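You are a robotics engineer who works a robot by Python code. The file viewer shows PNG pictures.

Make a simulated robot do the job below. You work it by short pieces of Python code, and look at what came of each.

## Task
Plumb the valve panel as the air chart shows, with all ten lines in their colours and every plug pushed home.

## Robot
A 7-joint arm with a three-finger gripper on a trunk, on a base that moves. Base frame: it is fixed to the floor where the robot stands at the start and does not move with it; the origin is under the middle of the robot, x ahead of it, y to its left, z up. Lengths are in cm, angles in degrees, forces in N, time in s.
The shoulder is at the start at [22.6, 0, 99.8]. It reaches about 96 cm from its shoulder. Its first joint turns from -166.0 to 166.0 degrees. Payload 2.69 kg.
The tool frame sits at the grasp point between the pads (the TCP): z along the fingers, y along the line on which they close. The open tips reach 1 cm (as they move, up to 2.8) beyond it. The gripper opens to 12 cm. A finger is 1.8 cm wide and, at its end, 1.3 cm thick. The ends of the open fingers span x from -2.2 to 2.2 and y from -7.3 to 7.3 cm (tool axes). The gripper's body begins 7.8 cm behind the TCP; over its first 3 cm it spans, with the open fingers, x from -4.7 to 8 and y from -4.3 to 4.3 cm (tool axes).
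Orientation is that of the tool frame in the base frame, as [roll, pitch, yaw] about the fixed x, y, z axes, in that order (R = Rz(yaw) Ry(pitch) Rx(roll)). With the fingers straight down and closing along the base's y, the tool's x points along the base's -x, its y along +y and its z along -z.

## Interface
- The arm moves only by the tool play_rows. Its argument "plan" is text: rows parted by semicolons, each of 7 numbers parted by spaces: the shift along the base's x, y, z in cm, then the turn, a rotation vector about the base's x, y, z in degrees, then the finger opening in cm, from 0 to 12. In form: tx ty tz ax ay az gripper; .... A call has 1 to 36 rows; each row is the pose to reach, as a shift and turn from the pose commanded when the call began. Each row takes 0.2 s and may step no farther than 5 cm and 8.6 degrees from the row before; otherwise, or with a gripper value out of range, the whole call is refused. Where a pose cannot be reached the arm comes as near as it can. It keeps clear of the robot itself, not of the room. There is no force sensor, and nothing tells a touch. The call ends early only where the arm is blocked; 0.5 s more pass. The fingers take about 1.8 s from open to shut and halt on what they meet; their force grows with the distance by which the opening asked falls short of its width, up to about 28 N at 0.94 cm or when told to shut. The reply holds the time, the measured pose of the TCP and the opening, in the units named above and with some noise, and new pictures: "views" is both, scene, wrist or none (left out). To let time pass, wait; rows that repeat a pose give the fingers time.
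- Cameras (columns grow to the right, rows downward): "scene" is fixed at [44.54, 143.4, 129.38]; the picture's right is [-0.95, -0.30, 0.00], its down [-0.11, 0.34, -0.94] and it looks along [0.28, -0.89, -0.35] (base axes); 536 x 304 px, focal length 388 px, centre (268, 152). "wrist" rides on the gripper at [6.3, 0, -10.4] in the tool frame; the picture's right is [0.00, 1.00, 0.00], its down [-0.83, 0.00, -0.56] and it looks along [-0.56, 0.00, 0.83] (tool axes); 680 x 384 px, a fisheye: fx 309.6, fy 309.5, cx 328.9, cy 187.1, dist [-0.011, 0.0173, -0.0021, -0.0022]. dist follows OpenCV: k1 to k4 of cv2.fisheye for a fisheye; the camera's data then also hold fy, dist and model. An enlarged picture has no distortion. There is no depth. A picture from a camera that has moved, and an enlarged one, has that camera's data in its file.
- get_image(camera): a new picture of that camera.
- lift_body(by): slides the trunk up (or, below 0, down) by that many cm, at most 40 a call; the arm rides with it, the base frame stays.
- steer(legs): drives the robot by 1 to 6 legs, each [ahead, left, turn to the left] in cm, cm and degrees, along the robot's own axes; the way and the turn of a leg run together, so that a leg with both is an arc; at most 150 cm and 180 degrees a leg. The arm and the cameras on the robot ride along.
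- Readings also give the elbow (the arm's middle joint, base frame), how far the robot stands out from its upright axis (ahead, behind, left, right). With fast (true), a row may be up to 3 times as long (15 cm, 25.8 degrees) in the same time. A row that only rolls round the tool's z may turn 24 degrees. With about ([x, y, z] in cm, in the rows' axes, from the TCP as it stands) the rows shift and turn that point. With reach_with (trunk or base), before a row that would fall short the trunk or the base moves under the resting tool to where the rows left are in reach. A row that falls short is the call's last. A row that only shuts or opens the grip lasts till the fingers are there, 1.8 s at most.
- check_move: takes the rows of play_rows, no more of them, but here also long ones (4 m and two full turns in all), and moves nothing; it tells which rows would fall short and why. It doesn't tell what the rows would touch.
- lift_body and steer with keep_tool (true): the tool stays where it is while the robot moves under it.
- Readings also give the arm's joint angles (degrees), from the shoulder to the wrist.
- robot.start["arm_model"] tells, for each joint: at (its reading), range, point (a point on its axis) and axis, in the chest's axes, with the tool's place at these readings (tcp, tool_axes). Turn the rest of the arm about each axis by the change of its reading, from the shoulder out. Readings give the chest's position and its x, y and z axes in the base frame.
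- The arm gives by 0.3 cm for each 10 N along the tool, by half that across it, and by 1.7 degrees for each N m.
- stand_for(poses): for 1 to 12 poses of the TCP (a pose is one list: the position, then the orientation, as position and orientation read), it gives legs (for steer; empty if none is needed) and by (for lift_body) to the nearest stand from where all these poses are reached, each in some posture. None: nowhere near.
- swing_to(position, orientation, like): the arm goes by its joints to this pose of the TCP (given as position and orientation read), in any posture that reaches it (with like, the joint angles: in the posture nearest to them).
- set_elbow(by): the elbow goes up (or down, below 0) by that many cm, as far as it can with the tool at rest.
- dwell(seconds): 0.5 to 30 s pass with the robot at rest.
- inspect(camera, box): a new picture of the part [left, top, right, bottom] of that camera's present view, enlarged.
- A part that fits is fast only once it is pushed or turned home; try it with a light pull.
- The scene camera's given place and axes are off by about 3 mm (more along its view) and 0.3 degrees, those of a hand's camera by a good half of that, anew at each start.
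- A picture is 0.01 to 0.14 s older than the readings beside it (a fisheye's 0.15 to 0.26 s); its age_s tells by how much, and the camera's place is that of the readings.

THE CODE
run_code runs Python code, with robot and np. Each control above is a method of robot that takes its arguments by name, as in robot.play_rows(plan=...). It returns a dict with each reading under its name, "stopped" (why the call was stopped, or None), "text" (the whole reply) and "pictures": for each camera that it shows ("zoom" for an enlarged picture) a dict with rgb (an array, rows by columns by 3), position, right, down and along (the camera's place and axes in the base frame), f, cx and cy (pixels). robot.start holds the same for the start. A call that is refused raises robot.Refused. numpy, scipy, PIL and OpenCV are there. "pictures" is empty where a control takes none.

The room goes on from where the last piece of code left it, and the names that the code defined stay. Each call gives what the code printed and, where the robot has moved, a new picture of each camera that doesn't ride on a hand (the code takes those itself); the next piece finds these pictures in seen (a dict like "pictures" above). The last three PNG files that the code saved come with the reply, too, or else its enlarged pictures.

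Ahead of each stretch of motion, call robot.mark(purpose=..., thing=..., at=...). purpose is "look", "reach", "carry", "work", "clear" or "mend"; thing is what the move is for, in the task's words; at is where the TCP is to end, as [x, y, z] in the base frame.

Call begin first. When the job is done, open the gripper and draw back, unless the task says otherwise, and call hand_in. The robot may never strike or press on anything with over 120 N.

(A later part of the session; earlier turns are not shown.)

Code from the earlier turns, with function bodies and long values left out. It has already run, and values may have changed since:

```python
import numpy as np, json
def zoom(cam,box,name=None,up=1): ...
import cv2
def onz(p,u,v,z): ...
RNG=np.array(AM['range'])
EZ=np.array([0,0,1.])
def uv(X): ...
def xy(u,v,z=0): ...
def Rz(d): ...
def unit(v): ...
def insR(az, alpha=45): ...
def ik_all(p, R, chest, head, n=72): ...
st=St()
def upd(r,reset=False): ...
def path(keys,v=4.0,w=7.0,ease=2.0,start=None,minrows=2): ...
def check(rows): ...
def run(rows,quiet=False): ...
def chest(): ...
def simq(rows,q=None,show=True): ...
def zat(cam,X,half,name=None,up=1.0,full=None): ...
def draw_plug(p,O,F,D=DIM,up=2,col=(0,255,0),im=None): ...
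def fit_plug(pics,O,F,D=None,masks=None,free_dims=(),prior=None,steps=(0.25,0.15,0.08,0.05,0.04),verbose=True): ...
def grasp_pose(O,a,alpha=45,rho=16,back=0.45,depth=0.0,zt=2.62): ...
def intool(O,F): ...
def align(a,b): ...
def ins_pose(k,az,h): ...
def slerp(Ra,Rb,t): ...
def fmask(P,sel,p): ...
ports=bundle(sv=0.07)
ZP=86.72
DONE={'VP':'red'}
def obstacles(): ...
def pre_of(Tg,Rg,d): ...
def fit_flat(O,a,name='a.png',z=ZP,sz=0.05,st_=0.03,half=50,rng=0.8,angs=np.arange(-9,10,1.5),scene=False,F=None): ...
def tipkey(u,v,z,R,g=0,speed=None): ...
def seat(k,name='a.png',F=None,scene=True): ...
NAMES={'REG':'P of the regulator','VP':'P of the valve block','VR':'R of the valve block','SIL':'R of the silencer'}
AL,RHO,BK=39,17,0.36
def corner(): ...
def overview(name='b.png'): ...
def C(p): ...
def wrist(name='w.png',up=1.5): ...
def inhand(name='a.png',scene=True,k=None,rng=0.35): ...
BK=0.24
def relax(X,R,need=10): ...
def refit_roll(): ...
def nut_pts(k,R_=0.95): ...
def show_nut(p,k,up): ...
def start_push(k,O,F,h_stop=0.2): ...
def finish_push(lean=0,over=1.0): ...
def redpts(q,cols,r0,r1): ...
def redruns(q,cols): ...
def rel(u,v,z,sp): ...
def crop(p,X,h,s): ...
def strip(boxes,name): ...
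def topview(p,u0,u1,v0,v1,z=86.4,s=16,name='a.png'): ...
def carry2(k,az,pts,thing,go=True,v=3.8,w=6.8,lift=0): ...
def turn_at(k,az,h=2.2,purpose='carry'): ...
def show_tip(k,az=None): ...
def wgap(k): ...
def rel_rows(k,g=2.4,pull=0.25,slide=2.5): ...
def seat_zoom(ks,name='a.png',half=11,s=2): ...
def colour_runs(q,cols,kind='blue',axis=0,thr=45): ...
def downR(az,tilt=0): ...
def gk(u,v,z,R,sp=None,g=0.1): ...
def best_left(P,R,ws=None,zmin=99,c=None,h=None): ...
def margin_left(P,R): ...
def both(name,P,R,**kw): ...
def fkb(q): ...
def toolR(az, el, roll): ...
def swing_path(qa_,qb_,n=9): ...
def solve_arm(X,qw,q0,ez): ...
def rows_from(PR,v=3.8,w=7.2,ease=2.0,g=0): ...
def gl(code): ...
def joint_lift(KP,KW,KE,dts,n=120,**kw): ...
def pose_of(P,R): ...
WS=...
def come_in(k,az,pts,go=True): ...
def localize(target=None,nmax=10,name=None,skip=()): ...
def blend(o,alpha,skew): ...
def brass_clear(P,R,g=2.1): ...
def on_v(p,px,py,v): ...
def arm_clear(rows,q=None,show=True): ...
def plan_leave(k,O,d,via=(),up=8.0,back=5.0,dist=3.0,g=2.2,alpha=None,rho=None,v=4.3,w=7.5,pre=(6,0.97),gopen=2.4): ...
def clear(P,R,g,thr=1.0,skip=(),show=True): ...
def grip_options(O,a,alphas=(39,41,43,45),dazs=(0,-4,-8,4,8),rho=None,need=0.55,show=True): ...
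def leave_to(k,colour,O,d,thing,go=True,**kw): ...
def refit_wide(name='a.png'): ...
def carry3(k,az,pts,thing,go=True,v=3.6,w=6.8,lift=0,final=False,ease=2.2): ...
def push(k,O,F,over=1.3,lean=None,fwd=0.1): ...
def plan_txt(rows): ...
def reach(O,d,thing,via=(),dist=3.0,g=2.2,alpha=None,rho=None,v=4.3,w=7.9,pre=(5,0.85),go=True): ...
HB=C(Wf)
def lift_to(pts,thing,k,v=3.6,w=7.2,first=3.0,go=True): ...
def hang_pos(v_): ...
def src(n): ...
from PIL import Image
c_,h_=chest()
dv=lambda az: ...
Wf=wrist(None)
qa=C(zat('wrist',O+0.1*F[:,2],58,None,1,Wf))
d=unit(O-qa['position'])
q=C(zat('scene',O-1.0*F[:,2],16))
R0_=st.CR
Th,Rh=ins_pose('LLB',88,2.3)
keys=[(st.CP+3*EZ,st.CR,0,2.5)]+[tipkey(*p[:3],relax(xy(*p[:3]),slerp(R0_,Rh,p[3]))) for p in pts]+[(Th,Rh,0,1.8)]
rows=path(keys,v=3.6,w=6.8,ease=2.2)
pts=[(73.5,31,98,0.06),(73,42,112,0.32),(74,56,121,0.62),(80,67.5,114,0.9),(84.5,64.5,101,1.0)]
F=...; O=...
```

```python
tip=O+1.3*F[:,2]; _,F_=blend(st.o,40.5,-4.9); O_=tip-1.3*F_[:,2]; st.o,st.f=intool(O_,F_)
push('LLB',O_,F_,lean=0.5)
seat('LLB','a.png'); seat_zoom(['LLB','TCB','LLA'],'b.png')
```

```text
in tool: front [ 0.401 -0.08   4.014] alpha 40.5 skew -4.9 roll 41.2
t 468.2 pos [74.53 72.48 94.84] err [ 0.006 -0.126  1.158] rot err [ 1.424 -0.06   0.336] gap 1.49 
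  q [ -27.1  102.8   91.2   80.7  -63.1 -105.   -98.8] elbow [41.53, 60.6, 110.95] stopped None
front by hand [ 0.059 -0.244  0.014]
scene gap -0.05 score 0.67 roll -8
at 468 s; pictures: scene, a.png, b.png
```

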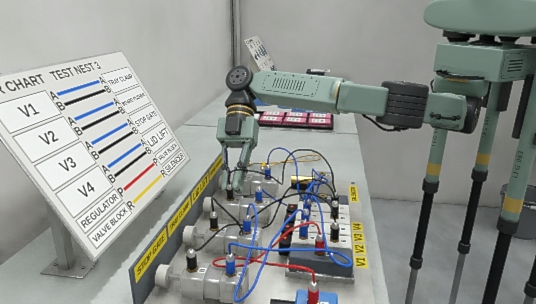

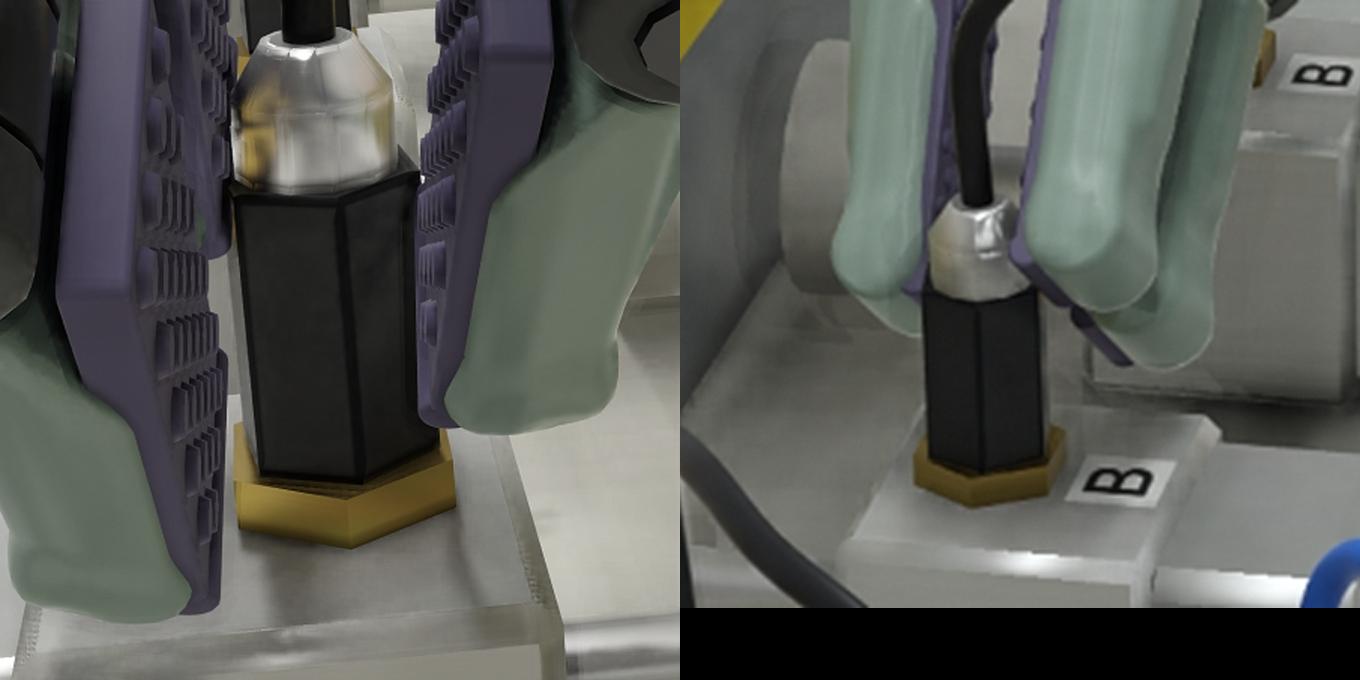

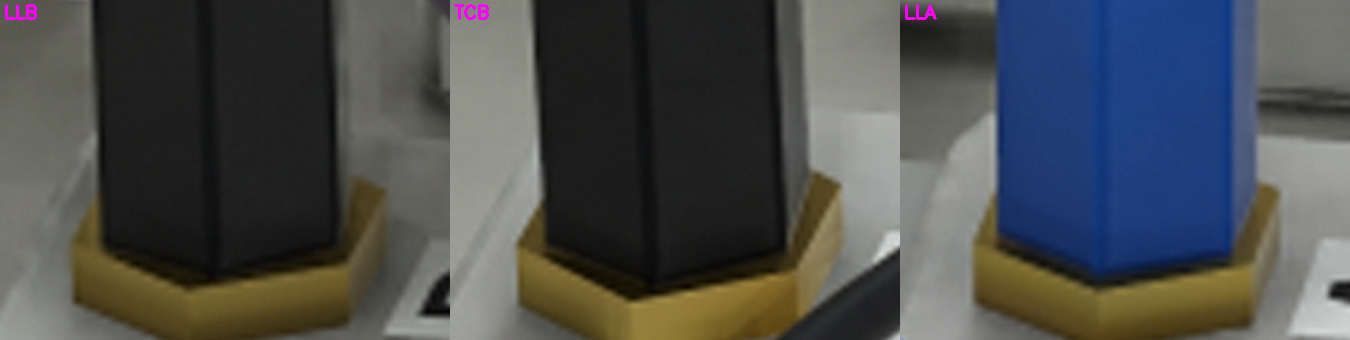

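```python
DONE['V4B']='black'
q=C(zoom('scene',[140,110,260,178],'a.png',2))
Wf=wrist(None); Image.fromarray(Wf['rgb']).save('b.png')
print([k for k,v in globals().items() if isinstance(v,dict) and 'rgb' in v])
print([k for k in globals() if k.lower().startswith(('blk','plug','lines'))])
```

```text
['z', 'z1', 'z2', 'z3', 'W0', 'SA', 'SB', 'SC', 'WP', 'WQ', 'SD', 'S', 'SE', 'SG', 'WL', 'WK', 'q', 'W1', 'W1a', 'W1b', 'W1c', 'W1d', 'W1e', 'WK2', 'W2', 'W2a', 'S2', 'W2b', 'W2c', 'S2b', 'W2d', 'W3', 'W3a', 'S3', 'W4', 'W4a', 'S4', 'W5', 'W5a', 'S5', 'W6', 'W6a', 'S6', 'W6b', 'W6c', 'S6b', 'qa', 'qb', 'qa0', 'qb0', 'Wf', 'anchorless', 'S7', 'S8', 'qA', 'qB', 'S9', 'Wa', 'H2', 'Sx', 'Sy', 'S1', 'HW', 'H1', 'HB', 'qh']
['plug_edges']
at 468 s; pictures: a.png, b.png
```

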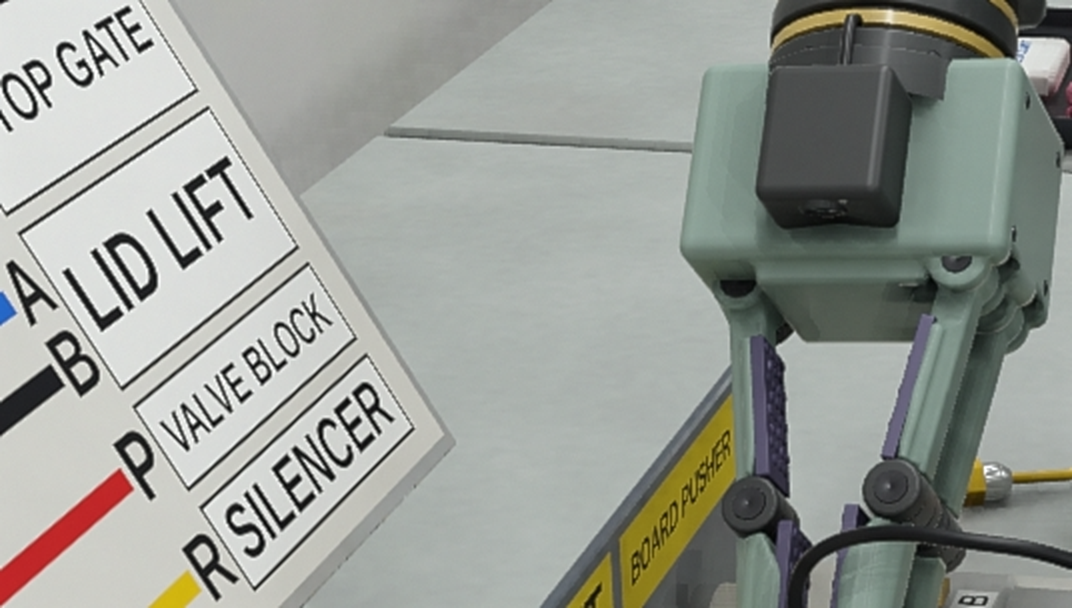

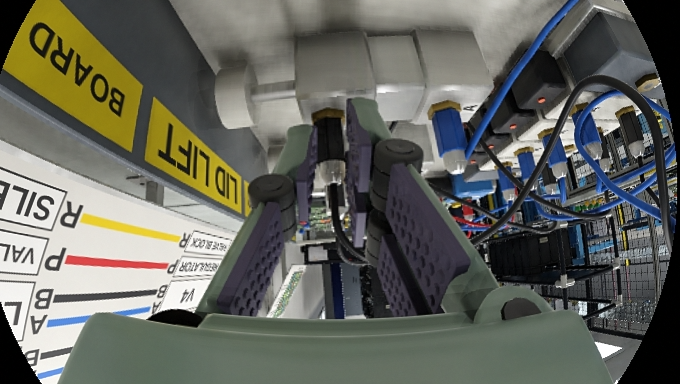

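```python
ims=[]
for n in ['W0','WP','WQ','WL','WK','WK2','Wa','H2','HW','H1','HB','W6']:
    p=globals()[n]; im=cv2.resize(p['rgb'],(453,256),interpolation=cv2.INTER_AREA).copy(); cv2.putText(im,n,(4,18),0,0.6,(255,0,255),2); ims.append(im)
    print(n,p['rgb'].shape,uv(np.array(p['position'])).round(1),uv(np.array(p['along'])).round(2))
Image.fromarray(np.vstack([np.hstack(ims[i:i+3]) for i in range(0,12,3)])).save('a.png')
```

```text
W0 (680, 680, 3) [ 40.4  18.4 125.4] [ 0.55 -0.08 -0.83]
WP (680, 680, 3) [ 40.4  18.4 125.4] [ 0.55 -0.08 -0.83]
WQ (680, 680, 3) [ 40.4  18.4 125.4] [ 0.55 -0.08 -0.83]
WL (680, 680, 3) [ 40.4  18.4 125.4] [ 0.55 -0.08 -0.83]
WK (680, 680, 3) [ 40.4  18.4 125.4] [ 0.55 -0.08 -0.83]
WK2 (680, 680, 3) [ 43.5  51.4 128.9] [ 0.56  0.01 -0.83]
Wa (680, 680, 3) [ 72.3  40.5 112.3] [-0.28 -0.18 -0.94]
H2 (680, 680, 3) [ 79.5  41.1 102.7] [-0.29 -0.28 -0.91]
HW (384, 680, 3) [ 79.5  41.1 102.7] [-0.29 -0.28 -0.91]
H1 (680, 680, 3) [ 79.5  41.1 102.7] [-0.29 -0.28 -0.91]
HB (384, 680, 3) [ 96.2  21.3 100.1] [ 0.27 -0.31 -0.91]
W6 (384, 680, 3) [50.6 79.7 99.7] [ 0.98 -0.01 -0.2 ]
at 468 s; pictures: a.png
```

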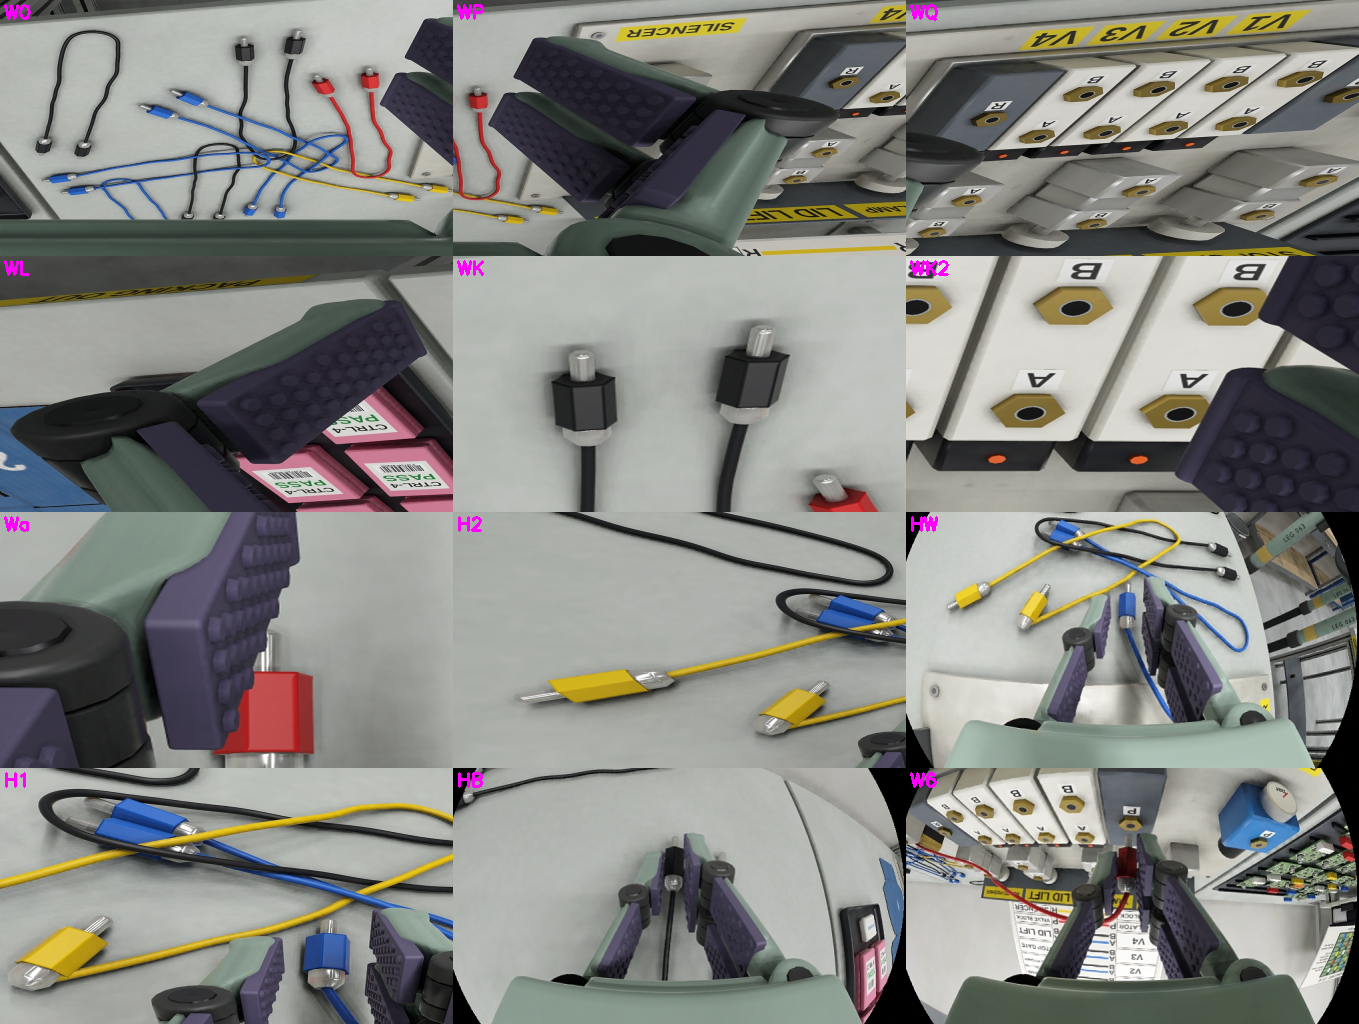

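```python
a=topview(HB,85,125,0,55,s=12,name=None)
S=C(zoom('scene',[130,100,290,190]))
b=topview(S,85,125,0,55,s=12,name=None)
Image.fromarray(np.hstack([a,b])).save('a.png')
Image.fromarray(HB['rgb']).resize((1360,768),Image.LANCZOS).save('b.png')
for n in ['S0','SA','SB','SC','SD','SE','S2','S3','S4','S5','S6','S7','S8','S9','Sx','Sy','S1']:
    if n in globals() and isinstance(globals()[n],dict): print(n,globals()[n]['rgb'].shape,round(globals()[n]['f']),round(globals()[n]['cx']),round(globals()[n]['cy']))
```

```text
SA (304, 536, 3) 2142 36 177
SB (304, 536, 3) 2142 506 177
SC (304, 536, 3) 848 143 -28
SD (304, 536, 3) 818 348 -17
SE (304, 536, 3) 989 276 151
S2 (304, 536, 3) 4910 -302 -76
S3 (304, 536, 3) 4722 -304 -18
S4 (304, 536, 3) 4722 -304 -18
S5 (304, 536, 3) 4722 -317 213
S6 (304, 536, 3) 3246 -184 -568
S7 (304, 536, 3) 1813 25 9
S8 (304, 536, 3) 5194 -335 -89
S9 (304, 536, 3) 2078 54 377
Sx (304, 536, 3) 658 239 46
Sy (304, 536, 3) 4946 -230 -71
S1 (304, 536, 3) 3101 4 -32
at 468 s; pictures: a.png, b.png
```

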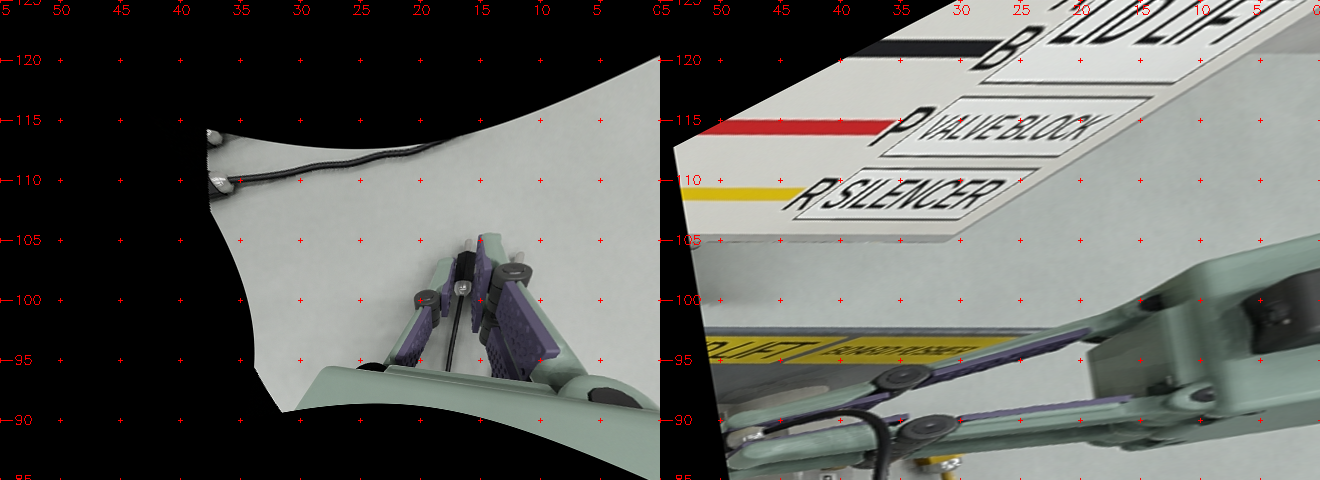

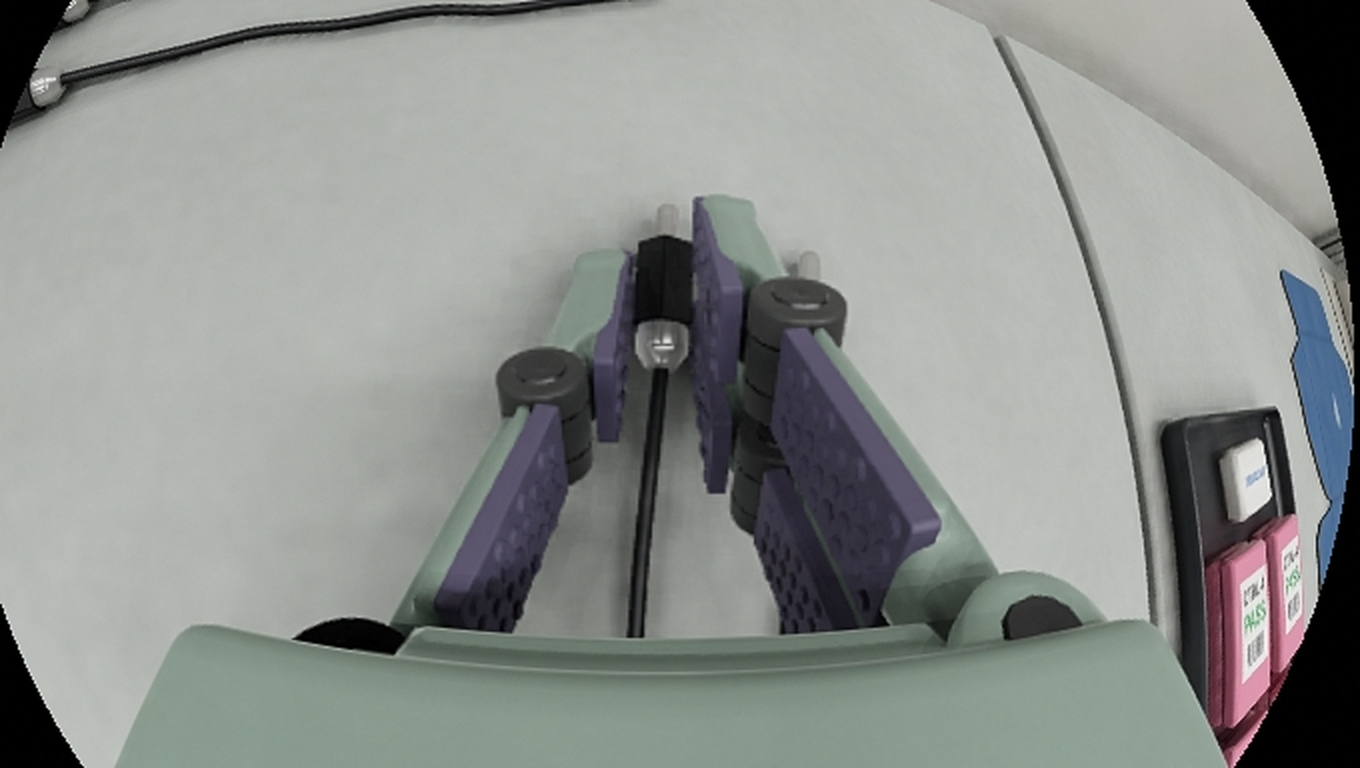

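```python
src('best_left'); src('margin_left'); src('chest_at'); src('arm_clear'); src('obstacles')
print(RNG); print(uv(np.r_[9.41,13.57,0]), uv(c_), h_)
```

```text
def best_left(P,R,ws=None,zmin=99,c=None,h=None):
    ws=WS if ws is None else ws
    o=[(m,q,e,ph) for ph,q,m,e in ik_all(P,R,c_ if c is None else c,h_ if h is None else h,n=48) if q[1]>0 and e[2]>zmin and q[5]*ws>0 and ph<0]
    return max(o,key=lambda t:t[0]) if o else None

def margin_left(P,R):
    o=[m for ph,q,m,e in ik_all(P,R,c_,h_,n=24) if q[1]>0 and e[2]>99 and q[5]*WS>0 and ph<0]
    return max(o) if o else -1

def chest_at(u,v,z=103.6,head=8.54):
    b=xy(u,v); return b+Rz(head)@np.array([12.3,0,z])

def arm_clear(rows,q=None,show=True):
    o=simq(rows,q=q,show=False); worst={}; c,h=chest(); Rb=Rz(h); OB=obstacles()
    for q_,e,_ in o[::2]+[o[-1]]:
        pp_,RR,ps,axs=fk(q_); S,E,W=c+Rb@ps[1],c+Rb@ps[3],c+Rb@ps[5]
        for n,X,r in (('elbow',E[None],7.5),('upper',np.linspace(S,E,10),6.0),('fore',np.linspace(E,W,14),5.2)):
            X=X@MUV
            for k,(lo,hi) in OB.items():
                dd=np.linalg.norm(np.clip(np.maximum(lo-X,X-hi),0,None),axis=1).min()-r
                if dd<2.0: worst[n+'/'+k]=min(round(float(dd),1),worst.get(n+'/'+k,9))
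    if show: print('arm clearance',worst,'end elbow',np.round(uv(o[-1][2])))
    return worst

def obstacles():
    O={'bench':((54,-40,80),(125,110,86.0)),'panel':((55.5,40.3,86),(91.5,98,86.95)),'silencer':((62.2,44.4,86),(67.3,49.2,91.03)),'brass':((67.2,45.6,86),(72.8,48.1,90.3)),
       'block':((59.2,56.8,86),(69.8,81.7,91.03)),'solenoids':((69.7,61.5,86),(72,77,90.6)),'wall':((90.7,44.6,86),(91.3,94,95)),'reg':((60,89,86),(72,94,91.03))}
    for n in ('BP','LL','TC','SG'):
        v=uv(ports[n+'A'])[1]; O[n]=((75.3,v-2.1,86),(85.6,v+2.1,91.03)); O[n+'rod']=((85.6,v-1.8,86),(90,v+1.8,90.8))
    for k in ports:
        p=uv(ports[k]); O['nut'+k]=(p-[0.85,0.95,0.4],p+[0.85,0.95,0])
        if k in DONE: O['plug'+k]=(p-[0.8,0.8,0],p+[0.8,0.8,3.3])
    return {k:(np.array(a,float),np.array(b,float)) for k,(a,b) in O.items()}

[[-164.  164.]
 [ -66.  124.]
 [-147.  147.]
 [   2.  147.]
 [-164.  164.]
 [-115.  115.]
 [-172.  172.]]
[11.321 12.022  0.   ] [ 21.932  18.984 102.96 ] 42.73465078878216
at 468 s; pictures: none, as the robot has not moved
```

```python
Ob=xy(108.9,39.9,ZP); db=dv(106)
def stand(u,v,hd,z=103.6):
    return xy(u,v,0)+Rz(hd+8.54)@np.array([12.5,0,0])+z*EZ, hd+8.54
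for al,rho in ((39,17),(45,17),(39,-17),(39,43)):
    Tg,Rg=grasp_pose(Ob,db,alpha=al,rho=rho,back=BK); print('alpha',al,'rho',rho,'wrist',uv(Tg-Rg[:,2]*27).round(0))
    for (u_,v_,hd) in ((11.3,12,34.3),(16,12,34.3),(20,12,34.3),(23,12,34.3),(20,12,15),(23,12,10),(23,0,10),(23,25,0),(23,25,-15)):
        c,h=stand(u_,v_,hd); both('%s %s %s'%(u_,v_,hd),Tg,Rg,c=c,h=h)
    if rho==17 and al==45: break
```

```text
alpha 39 rho 17 wrist [110.  15. 105.]
11.3 12 34.3    +1: none   -1: none
16 12 34.3      +1: none   -1: none
20 12 34.3      +1:  15 [  30   97  127   25  103  100 -129] ez 106   -1:  15 [  30   97  127   25  -77 -100   51] ez 106
23 12 34.3      +1:  14 [  23  106  133   47   94   99 -141] ez 111   -1:  14 [ 23 106 133  47 -86 -99  39] ez 111
20 12 15        +1:  16 [  -5  104  125   50  103   98 -138] ez 110   -1:  16 [ -5 104 125  50 -77 -98  42] ez 110
23 12 10        +1:  15 [ -18  108  123   64  103   99 -143] ez 113   -1:  15 [-18 108 123  64 -77 -99  37] ez 113
23 0 10         +1:  20 [ -28  104  117   58  114   94 -133] ez 110   -1:  20 [-28 104 117  58 -66 -94  47] ez 110
23 25 0         +1:  12 [ -17  111  131   63   93  100 -149] ez 114   -1:  12 [ -17  111  131   63  -87 -100   31] ez 114
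23 25 -15       +1:  14 [ -39  108  124   62  102  100 -145] ez 112   -1:  14 [ -39  108  124   62  -78 -100   35] ez 112
alpha 45 rho 17 wrist [109.  17. 107.]
11.3 12 34.3    +1: none   -1: none
16 12 34.3      +1: none   -1: none
20 12 34.3      +1:  18 [  24  102  126   36   98   97 -133] ez 109   -1:  18 [ 24 102 126  36 -82 -97  47] ez 109
23 12 34.3      +1:  17 [  17  107  124   53   97   98 -142] ez 112   -1:  17 [ 17 107 124  53 -83 -98  38] ez 112
20 12 15        +1:  17 [ -10  104  117   54  106   98 -137] ez 110   -1:  17 [-10 104 117  54 -74 -98  43] ez 110
23 12 10        +1:  16 [ -23  107  115   67  105   98 -142] ez 112   -1:  16 [-23 107 115  67 -75 -98  38] ez 112
23 0 10         +1:  21 [ -32  102  109   61  115   94 -131] ez 110   -1:  21 [-32 102 109  61 -65 -94  49] ez 110
23 25 0         +1:  13 [ -23  111  122   68   96   99 -149] ez 114   -1:  13 [-23 111 122  68 -84 -99  31] ez 114
23 25 -15       +1:  15 [ -45  107  115   66  104  100 -144] ez 112   -1:  15 [ -45  107  115   66  -76 -100   36] ez 112
at 468 s; pictures: none, as the robot has not moved
```

```python
import time
o_n=np.array([0.26,0.17,4.03]); al=np.radians(39); f_n=unit([np.sin(al),np.sin(np.radians(2.6)),np.cos(al)])
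def insN(k,az,h=0):
    R=insR(az+8.55); R=align(R@f_n,-EZ)@R; return ports[k]+h*EZ-R@o_n,R
def pk(u,v,az,al=39): return grasp_pose(xy(u,v,ZP),dv(az),alpha=al,rho=17,back=BK)
def mg(PR,c,h,zmin=95):
    o=[m for ph,q,m,e in ik_all(*PR,c,h,n=16) if q[1]>0 and e[2]>zmin and q[5]*WS>0 and ph<0]
    return max(o) if o else -1
t0=time.time()
jobs=dict(blk=[pk(108.9,39.9,106)],V2B=[insN('V2B',a) for a in (0,)],V2B10=[insN('V2B',10)],trail=[pk(70,34,-75)],BPB=[insN('BPB',a) for a in (60,75,90)],y1=[pk(89,32.7,15)],VR=[insN('VR',a) for a in (0,30,60)],SIL=[insN('SIL',a) for a in (0,45,90)])
print(list(jobs))
for u_ in (17,20):
  for v_ in (12,2,-8):
    for hd in (34,20,5):
        c,h=stand(u_,v_,hd)
        print(u_,v_,hd,[[int(mg(p,c,h)) for p in ps] for ps in jobs.values()])
        if time.time()-t0>100: break
print(time.time()-t0)
```

```text
['blk', 'V2B', 'V2B10', 'trail', 'BPB', 'y1', 'VR', 'SIL']
17 12 34 [[-1], [35], [35], [22], [13, 8, 9], [8], [19, 7, 4], [0, -1, 6]]
17 12 20 [[15], [33], [37], [21], [17, 8, 9], [6], [27, 13, 7], [6, -1, 4]]
17 12 5 [[16], [31], [36], [21], [23, 12, 9], [9], [35, 22, 15], [15, -1, 6]]
17 2 34 [[-1], [33], [37], [21], [23, 13, 10], [14], [36, 23, 17], [16, 1, 7]]
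17 2 20 [[-1], [30], [35], [17], [27, 17, 10], [15], [35, 30, 22], [23, 6, 7]]
17 2 5 [[20], [27], [33], [9], [27, 22, 13], [21], [33, 39, 27], [33, 14, 9]]
17 -8 34 [[-1], [28], [35], [10], [27, 22, 13], [25], [34, 39, 27], [34, 15, 7]]
17 -8 20 [[-1], [-1], [31], [8], [27, 27, 17], [28], [32, 40, 30], [35, 21, 13]]
17 -8 5 [[-1], [-1], [-1], [-1], [28, 27, 23], [18], [29, 41, 35], [34, 31, 19]]
20 12 34 [[12], [34], [34], [22], [12, 8, 9], [3], [18, 5, 0], [-1, -1, 1]]
20 12 20 [[14], [32], [36], [21], [17, 8, 8], [1], [25, 11, 5], [5, -1, -1]]
20 12 5 [[14], [30], [35], [21], [23, 12, 9], [5], [34, 20, 12], [14, -1, 2]]
20 2 34 [[17], [32], [36], [21], [23, 12, 9], [10], [35, 21, 14], [14, -1, 7]]
20 2 20 [[17], [29], [34], [16], [27, 16, 9], [11], [34, 29, 20], [22, 3, 7]]
20 2 5 [[20], [26], [32], [9], [27, 22, 12], [17], [32, 38, 28], [32, 12, 10]]
20 -8 34 [[-1], [27], [34], [10], [27, 22, 12], [21], [33, 39, 27], [32, 13, 8]]
20 -8 20 [[26], [-1], [30], [9], [27, 26, 17], [25], [31, 40, 31], [34, 20, 14]]
20 -8 5 [[24], [-1], [-1], [0], [28, 27, 22], [15], [28, 41, 35], [33, 29, 20]]
3.0799362659454346
at 468 s; pictures: none, as the robot has not moved
```

```python
P0_=robot.start['pictures']
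Image.fromarray(P0_['wrist']['rgb']).resize((1360,768),Image.LANCZOS).save('a.png')
Image.fromarray(P0_['scene']['rgb']).resize((1072,608),Image.LANCZOS).save('b.png')
print(robot.start['text'][:1500])
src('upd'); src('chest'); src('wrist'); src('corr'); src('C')
```

```text
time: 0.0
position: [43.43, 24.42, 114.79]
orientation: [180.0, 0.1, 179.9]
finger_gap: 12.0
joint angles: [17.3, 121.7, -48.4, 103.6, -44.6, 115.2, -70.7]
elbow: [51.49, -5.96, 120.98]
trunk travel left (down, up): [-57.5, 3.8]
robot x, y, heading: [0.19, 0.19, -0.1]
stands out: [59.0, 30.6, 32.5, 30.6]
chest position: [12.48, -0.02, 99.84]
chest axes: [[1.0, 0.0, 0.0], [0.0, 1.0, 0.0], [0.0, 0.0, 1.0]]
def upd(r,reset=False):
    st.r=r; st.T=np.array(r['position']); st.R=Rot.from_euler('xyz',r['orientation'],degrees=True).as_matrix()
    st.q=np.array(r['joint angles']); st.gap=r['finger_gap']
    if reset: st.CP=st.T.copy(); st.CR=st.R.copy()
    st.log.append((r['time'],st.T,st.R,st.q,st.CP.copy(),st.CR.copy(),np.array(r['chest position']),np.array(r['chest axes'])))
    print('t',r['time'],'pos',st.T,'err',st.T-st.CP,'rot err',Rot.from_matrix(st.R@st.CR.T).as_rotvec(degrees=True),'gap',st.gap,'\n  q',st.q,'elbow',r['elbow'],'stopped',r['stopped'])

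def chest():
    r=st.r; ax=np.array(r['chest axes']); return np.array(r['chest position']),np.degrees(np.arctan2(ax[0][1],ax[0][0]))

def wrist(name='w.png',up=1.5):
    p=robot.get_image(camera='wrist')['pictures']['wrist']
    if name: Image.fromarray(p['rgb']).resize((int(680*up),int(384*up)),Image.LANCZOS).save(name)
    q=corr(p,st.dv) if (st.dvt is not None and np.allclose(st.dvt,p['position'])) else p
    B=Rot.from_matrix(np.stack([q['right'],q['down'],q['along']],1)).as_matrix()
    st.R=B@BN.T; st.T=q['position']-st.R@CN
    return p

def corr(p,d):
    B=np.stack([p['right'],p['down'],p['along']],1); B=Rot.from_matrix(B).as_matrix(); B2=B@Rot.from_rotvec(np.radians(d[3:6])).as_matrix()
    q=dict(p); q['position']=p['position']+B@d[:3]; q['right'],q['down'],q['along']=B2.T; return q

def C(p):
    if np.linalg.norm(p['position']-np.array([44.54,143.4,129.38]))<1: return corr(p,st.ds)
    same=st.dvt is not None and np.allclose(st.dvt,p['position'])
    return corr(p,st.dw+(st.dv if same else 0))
at 468 s; pictures: a.png, b.png
```

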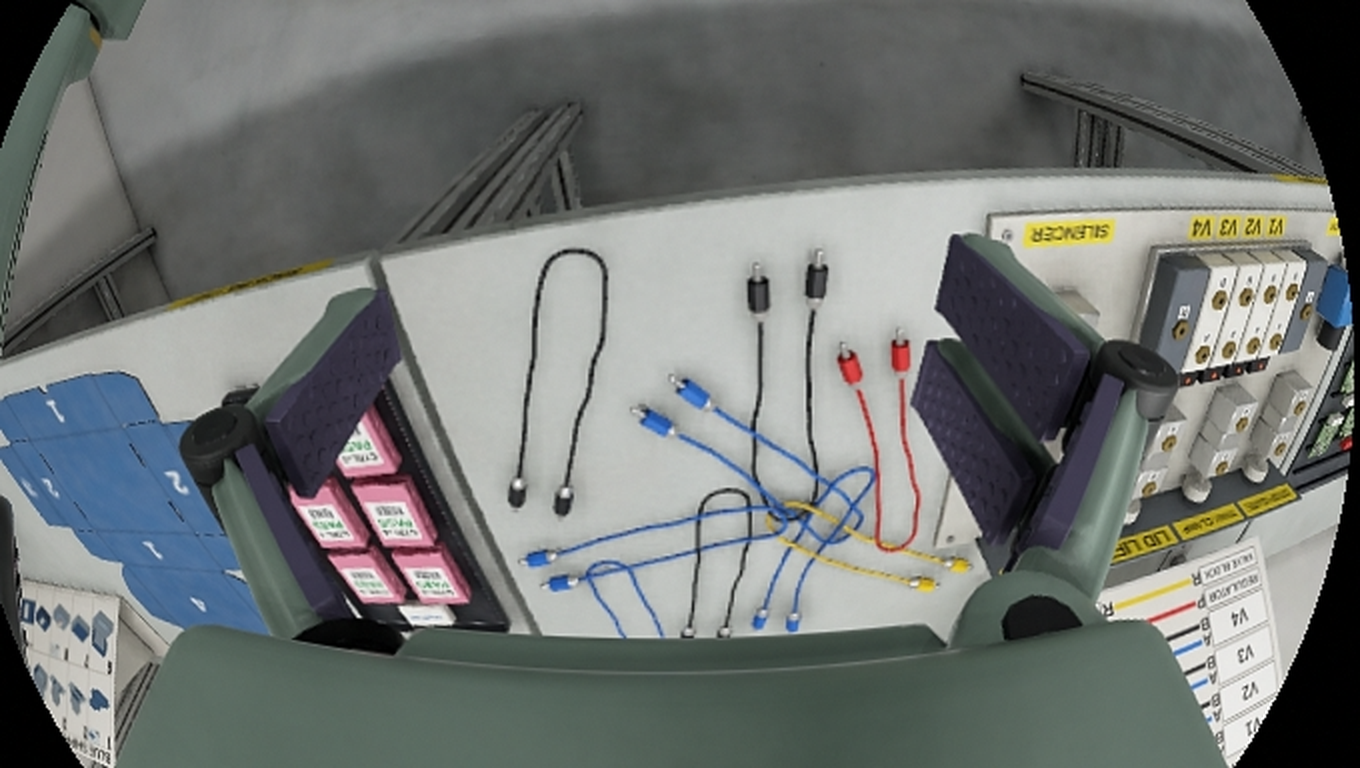

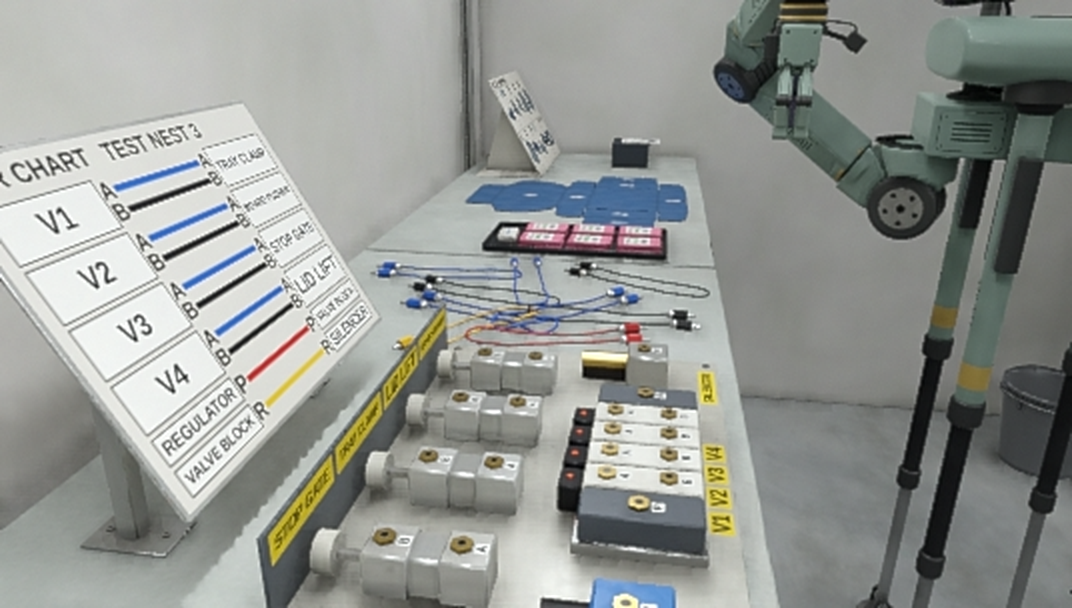

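```python
def mg2(PR,c,h,zmin=96):
    o=[m for ph,q,m,e in ik_all(*PR,c,h,n=32) if q[1]>0 and e[2]>zmin and q[5]*WS>0 and ph<0]
    return int(max(o)) if o else -1
jobs=dict(blk=[pk(108.9,39.9,106),pk(110,40.5,108)],V2B=[insN('V2B',3)],trail=[pk(70,34,-55),pk(70,34,-85,44)],BPB=[insN('BPB',a) for a in (60,80)],y1=[pk(89,32.7,15)],VR=[insN('VR',a) for a in (30,60)],SIL=[insN('SIL',a) for a in (0,20,90)])
print(list(jobs))
for u_ in (18,19.5):
  for v_ in (7,4,1):
    for hd in (20,14,8):
        c,h=stand(u_,v_,hd)
        print(u_,v_,hd,[[mg2(p,c,h) for p in ps] for ps in jobs.values()], 'q4 at blk',(lambda b: None if b is None else int(b[1][3]))(best_left(*jobs['blk'][1],c=c,h=h)))
```

```text
['blk', 'V2B', 'trail', 'BPB', 'y1', 'VR', 'SIL']
18 7 20 [[19, -1], [34], [30, 18], [23, 17], [9], [20, 14], [14, 5, 6]] q4 at blk None
18 7 14 [[20, -1], [34], [29, 18], [25, 18], [10], [24, 17], [17, 8, 7]] q4 at blk None
18 7 8 [[21, 18], [33], [27, 15], [27, 18], [12], [28, 20], [21, 11, 9]] q4 at blk 20
18 4 20 [[21, -1], [34], [29, 17], [26, 18], [12], [26, 18], [19, 9, 9]] q4 at blk None
18 4 14 [[22, -1], [33], [26, 14], [27, 18], [13], [30, 22], [23, 13, 10]] q4 at blk None
18 4 8 [[23, -1], [32], [23, 13], [27, 18], [15], [34, 25], [27, 16, 12]] q4 at blk None
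18 1 20 [[24, -1], [33], [26, 13], [27, 18], [15], [31, 23], [24, 14, 12]] q4 at blk None
18 1 14 [[24, -1], [32], [23, 13], [27, 18], [17], [35, 27], [28, 18, 14]] q4 at blk None
18 1 8 [[24, -1], [31], [21, 12], [27, 19], [19], [39, 31], [32, 22, 16]] q4 at blk None
19.5 7 20 [[18, 18], [34], [29, 18], [23, 17], [6], [20, 12], [13, 4, 4]] q4 at blk 29
19.5 7 14 [[18, 19], [34], [29, 18], [25, 18], [8], [23, 16], [17, 7, 5]] q4 at blk 34
19.5 7 8 [[20, 20], [33], [26, 15], [27, 18], [10], [28, 19], [21, 11, 7]] q4 at blk 36
19.5 4 20 [[20, 21], [34], [28, 17], [26, 18], [10], [25, 17], [18, 9, 7]] q4 at blk 27
19.5 4 14 [[21, 21], [33], [25, 14], [27, 18], [11], [29, 20], [22, 12, 8]] q4 at blk 31
19.5 4 8 [[21, 23], [32], [23, 13], [27, 18], [13], [33, 24], [26, 16, 10]] q4 at blk 32
19.5 1 20 [[22, 21], [33], [25, 14], [27, 18], [13], [31, 22], [24, 14, 10]] q4 at blk 23
19.5 1 14 [[22, 23], [32], [22, 13], [27, 18], [15], [35, 26], [28, 17, 12]] q4 at blk 27
19.5 1 8 [[22, 23], [31], [21, 12], [27, 19], [17], [39, 30], [32, 21, 14]] q4 at blk 27
at 468 s; pictures: none, as the robot has not moved
```

```python
r0,P0,hdir=rel_rows('LLB')
Pe=xy(85,49,112); Re=toolR(82,-45,168)
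r1=path([(P0+2.5*EZ-2.5*hdir,st.Ral,2.4,1.6),(P0+8*EZ-5*hdir,st.Ral,2.4,3.0),(Pe,Re,2.2)],v=4.0,w=7,ease=1.8,start=(P0,st.Ral,2.4))
DONE['LLB']='black'
ok=check(r0+r1); A=arm_clear(r0+r1); bad={}
for p,R,g_ in r1[3:]: bad.update(clear(p,R,g_,thr=0.6,show=False))
print(bad)
if ok and not bad:
    robot.mark(purpose='clear',thing='plug in port '+NAMES['LLB'],at=[float(x) for x in Pe]); run(r0+r1)
    overview('a.png')
```

```text
15 rows: every row is in reach
arm clearance {} end elbow [ 51.  48. 121.]
{}
t 471.8 pos [ 76.65  61.1  112.02] err [-0.131  0.021  0.02 ] rot err [ 0.104 -0.139  0.09 ] gap 2.22 
  q [ -20.6  118.4   82.    81.9  -72.  -114.4  -87.4] elbow [43.65, 55.35, 120.33] stopped None
at 472 s; pictures: scene, a.png
```

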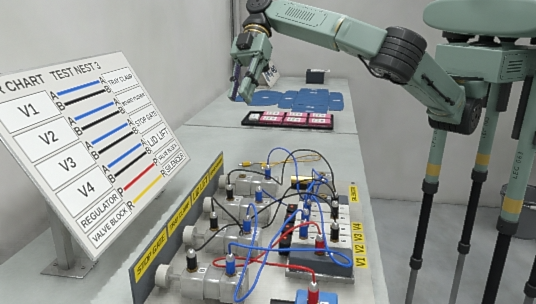

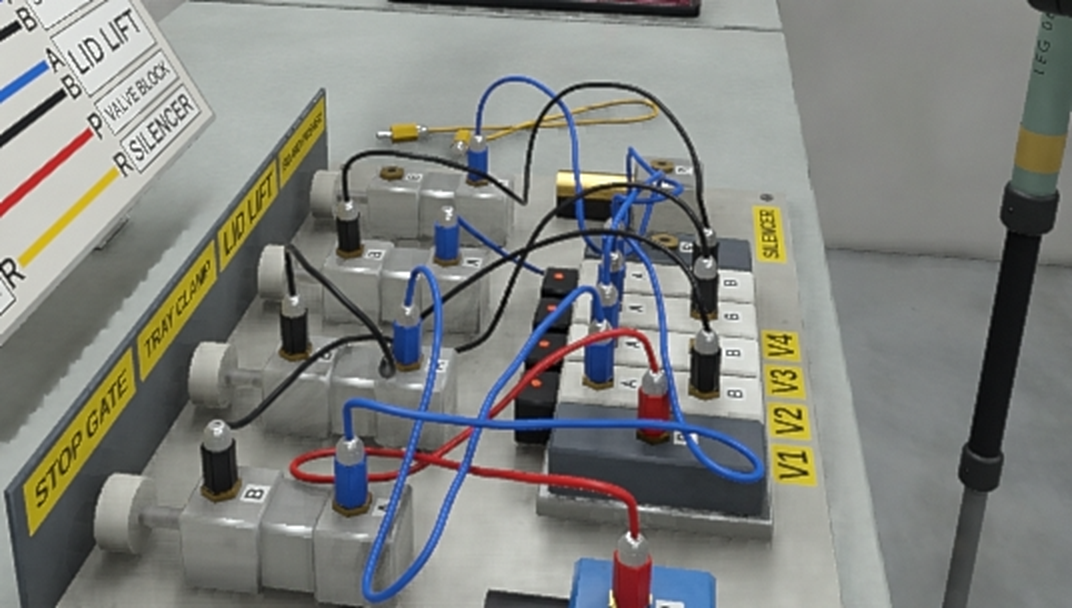

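```python
bx=np.array(st.r['robot x, y, heading']); b0=np.r_[bx[:2],0]; h0=bx[2]
tgt=xy(19.5,4,0); turn=(11+8.54)-h0
D=Rz(-(h0+turn/2))@(tgt-b0)/np.sinc(turn/360); print('leg',D[:2],turn)
for t in np.linspace(0,1,6):
    b=b0+Rz(h0+t*turn/2)@D*t*np.sinc(t*turn/360); Rt=Rz(t*turn)
    P=b+Rt@(st.CP-b0); R=Rt@st.CR; print(uv(b)[:2].round(1),uv(P).round(1),clear(P,R,2.2,thr=5,show=False))
Tg,Rg=grasp_pose(Ob,db,alpha=AL,rho=RHO,back=BK)
robot.mark(purpose='reach',thing='last black line',at=[float(x) for x in Tg])
r=robot.steer(legs=[[float(D[0]),float(D[1]),float(turn)]]); print(r['text'])
upd(r,reset=True); c_,h_=chest(); st.dvt=None
Wf=wrist('a.png',2)
print('base',uv(np.r_[r['robot x, y, heading'][:2],0]),'tcp',uv(st.T))
```

```text
leg [  4.494 -10.625] -23.259999999999998
[11.3 12. ] [ 85.  49. 112.] {}
[13.2 10.7] [ 89.6  41.6 112. ] {}
[15.   9.2] [ 93.7  33.8 112. ] {}
[16.6  7.6] [ 97.   25.7 112. ] {}
[18.1  5.9] [ 99.8  17.4 112. ] {}
[19.5  4. ] [101.8   8.9 112. ] {}
time: 473.8
position: [99.46, 23.9, 112.09]
orientation: [168.4, 43.9, -129.3]
finger_gap: 2.22
joint angles: [-20.5, 118.3, 82.1, 81.8, -72.0, -114.4, -87.4]
elbow: [66.52, 31.85, 120.27]
trunk travel left (down, up): [-60.5, 0.9]
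robot x, y, heading: [18.52, 6.73, 19.6]
stands out: [85.0, 30.6, 30.6, 30.6]
chest position: [30.72, 10.88, 102.79]
chest axes: [[0.9432, 0.3323, -0.0001], [-0.3323, 0.9432, 0.0001], [0.0001, -0.0001, 1.0]]
t 473.8 pos [ 99.46  23.9  112.09] err [0. 0. 0.] rot err [0. 0. 0.] gap 2.22 
  q [ -20.5  118.3   82.1   81.8  -72.  -114.4  -87.4] elbow [66.52, 31.85, 120.27] stopped None
base [19.314  3.905  0.   ] tcp [101.817   8.758 111.989]
at 474 s; pictures: scene, a.png
```

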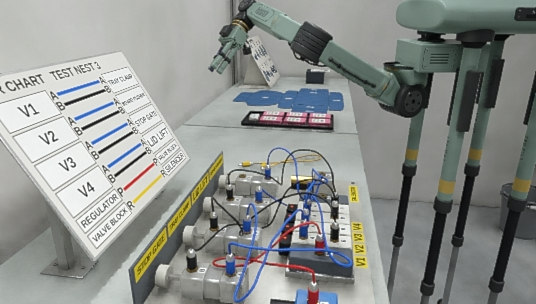

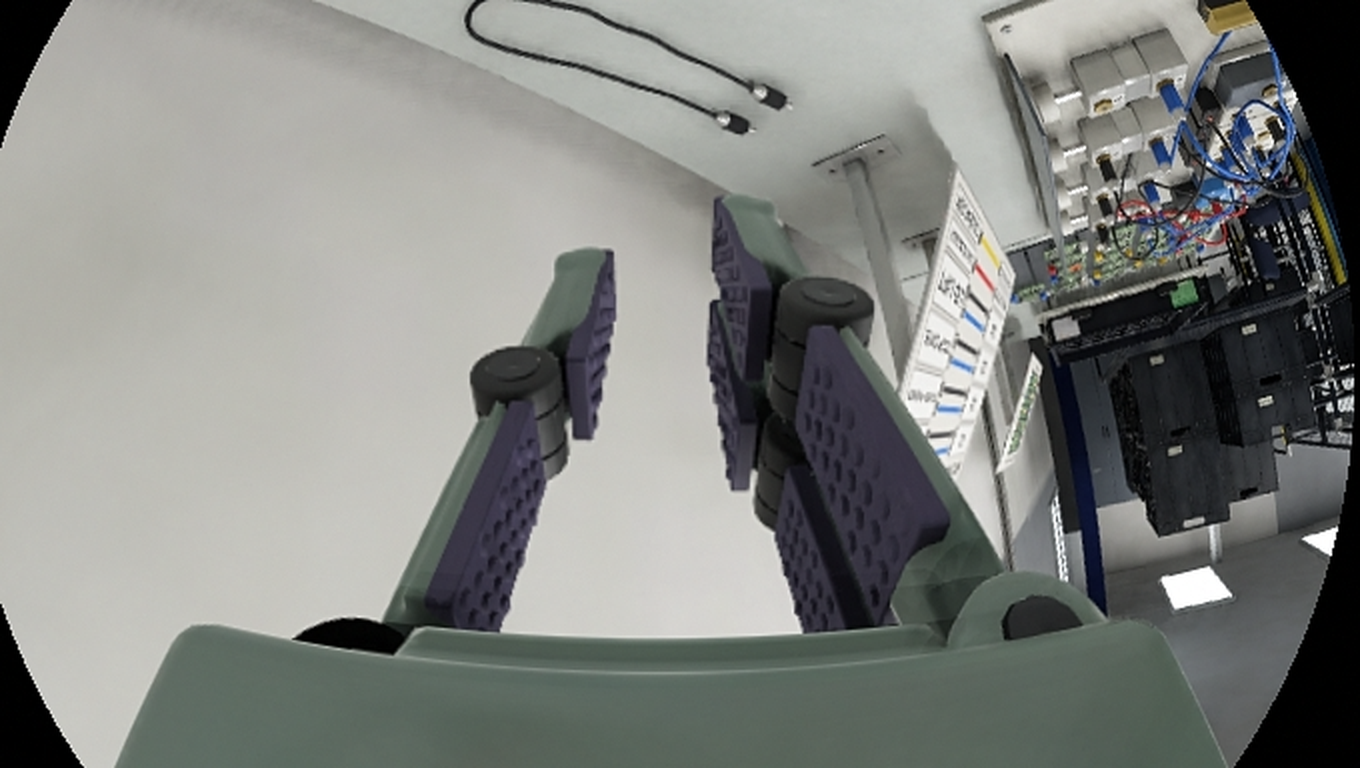

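```python
qw=C(Wf)
for px in [(400,32),(550,100),(700,180),(760,93),(785,102),(725,120),(745,127),(467,20),(850,150),(815,165),(895,150)]:
    print(px,uv(onz(qw,px[0]/2,px[1]/2,86.3)).round(1))
Oe=onz(qw,784/2,102/2,ZP); de=unit(Oe-onz(qw,752/2,88/2,ZP)); print(uv(Oe),np.degrees(np.arctan2(*uv(de)[1::-1])))
O2,F2=fit_flat(Oe,de,half=16,rng=1.0,angs=np.arange(-14,15,2)); d2=unit(F2[:,2]*[1,1,0])
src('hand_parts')
```

```text
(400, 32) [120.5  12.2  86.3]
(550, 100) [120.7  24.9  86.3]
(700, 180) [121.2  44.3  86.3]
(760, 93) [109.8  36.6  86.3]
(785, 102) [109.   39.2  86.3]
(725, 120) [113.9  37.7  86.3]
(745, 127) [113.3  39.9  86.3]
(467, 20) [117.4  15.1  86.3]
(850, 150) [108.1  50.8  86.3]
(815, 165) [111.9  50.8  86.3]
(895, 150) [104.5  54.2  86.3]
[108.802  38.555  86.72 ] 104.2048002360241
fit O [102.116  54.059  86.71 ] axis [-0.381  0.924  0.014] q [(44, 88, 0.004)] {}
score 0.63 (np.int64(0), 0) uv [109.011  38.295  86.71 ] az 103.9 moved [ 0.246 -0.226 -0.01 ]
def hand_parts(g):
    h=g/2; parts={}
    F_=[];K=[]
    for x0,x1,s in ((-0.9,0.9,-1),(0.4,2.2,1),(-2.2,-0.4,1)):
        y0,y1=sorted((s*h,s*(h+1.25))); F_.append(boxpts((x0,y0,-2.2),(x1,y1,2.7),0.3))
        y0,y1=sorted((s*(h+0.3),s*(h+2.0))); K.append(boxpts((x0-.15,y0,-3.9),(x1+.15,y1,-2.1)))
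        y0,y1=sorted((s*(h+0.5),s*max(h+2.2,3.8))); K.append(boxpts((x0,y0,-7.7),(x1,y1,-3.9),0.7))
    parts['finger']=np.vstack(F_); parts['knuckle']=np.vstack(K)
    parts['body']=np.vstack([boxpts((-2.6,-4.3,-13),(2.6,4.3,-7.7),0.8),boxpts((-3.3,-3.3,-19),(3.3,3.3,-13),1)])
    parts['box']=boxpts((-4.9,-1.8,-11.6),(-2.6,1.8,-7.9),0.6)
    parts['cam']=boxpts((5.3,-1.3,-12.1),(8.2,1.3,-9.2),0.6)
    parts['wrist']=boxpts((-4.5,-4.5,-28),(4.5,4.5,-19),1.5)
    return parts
at 474 s; pictures: a.png
```

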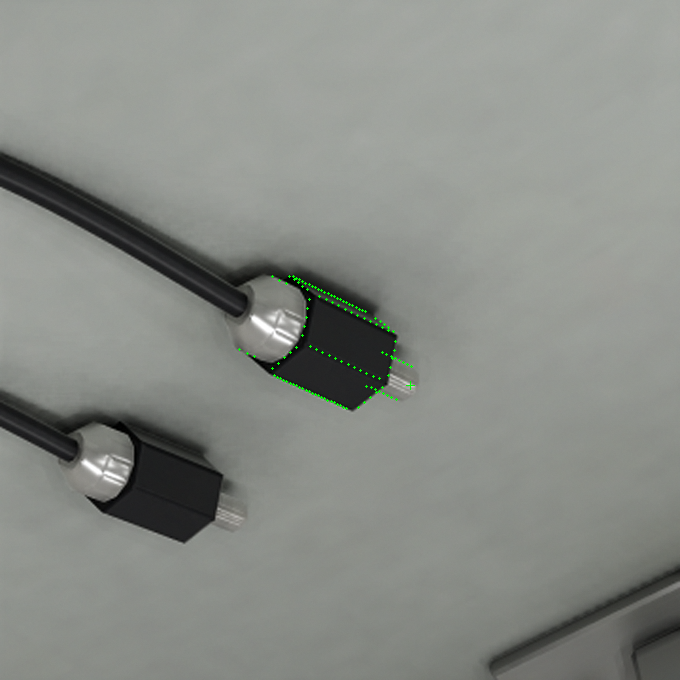

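```python
_obst0=obstacles if '_obst0' not in globals() else _obst0
def obstacles():
    O=_obst0(); O['backwall']=(np.array([120.3,-60,0.]),np.array([130,130,250.])); O['foot']=(np.array([104,50,86.]),np.array([112.5,55,86.6])); O['post']=(np.array([106,50.5,86.]),np.array([110.5,54.5,110.]))
    return O
via=[(xy(104,14,110),toolR(72,-42,130)),(xy(107,21,106),toolR(92,-40,80))]
reach(O2,d2,'last black line',via=via,go=False)
Tg,Rg=grasp_pose(O2,d2,alpha=AL,rho=RHO,back=BK)
keys=[(p,R,2.2) for p,R in via]+[(pre_of(Tg,Rg,8),slerp(via[-1][1],Rg,0.85),2.2),(pre_of(Tg,Rg,3),Rg,2.2,2.5)]
rows=path(keys,v=4.3,w=7.9,ease=1.8); simq(rows+[(Tg,Rg,2.2)])
for p,R,g_ in rows[::3]+[(Tg,Rg,2.2)]: print(uv(p).round(1),'wrist',uv(p-27*R[:,2]).round(1),clear(p,R,2.2,thr=6,show=False,skip=('bench',)))
```

```text
clearance {}
pick margin 19.7
23 rows: every row is in reach
arm clearance {} end elbow [ 74.  23. 107.]
0 [ -20.  118.   83.   81.  -72. -114.  -84.] 0.0 [ 67.  32. 120.]
4 [ -18.  119.   92.   72.  -71. -114.  -52.] 0.0 [ 67.  31. 120.]
8 [ -10.  116.  105.   53.  -73. -115.  -17.] 0.0 [ 70.  27. 118.]
12 [ -13.  111.  105.   50.  -66. -113.   14.] 0.0 [ 71.  29. 115.]
16 [ -20.  106.  106.   56.  -62. -106.   41.] 0.0 [ 69.  34. 112.]
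20 [-20.  99. 109.  51. -59. -99.  51.] 0.0 [ 70.  34. 107.]
20 [-20.  99. 109.  51. -59. -99.  51.] 0.0 [ 70.  34. 107.]
[102.1   9.3 111.9] wrist [ 92.5  -7.4 130.9] {}
[103.5  12.8 110.5] wrist [ 96.5  -5.9 128.7] {}
[105.3  16.7 108.6] wrist [102.   -3.  126.8] {}
[106.9  20.6 106.3] wrist [107.5  -0.  123.7] {}
[107.4  25.  102.9] wrist [108.5   3.9 119.7] {'wrist/backwall': 5.63}
[107.6  29.4  98.5] wrist [108.2   8.  115. ] {'wrist/backwall': 5.75}
[108.5  33.2  92.4] wrist [108.7  11.6 108.7] {'wrist/backwall': 5.68}
[109.2  34.8  89. ] wrist [109.4  13.2 105.2] {'wrist/backwall': 5.07}
at 474 s; pictures: scene
```

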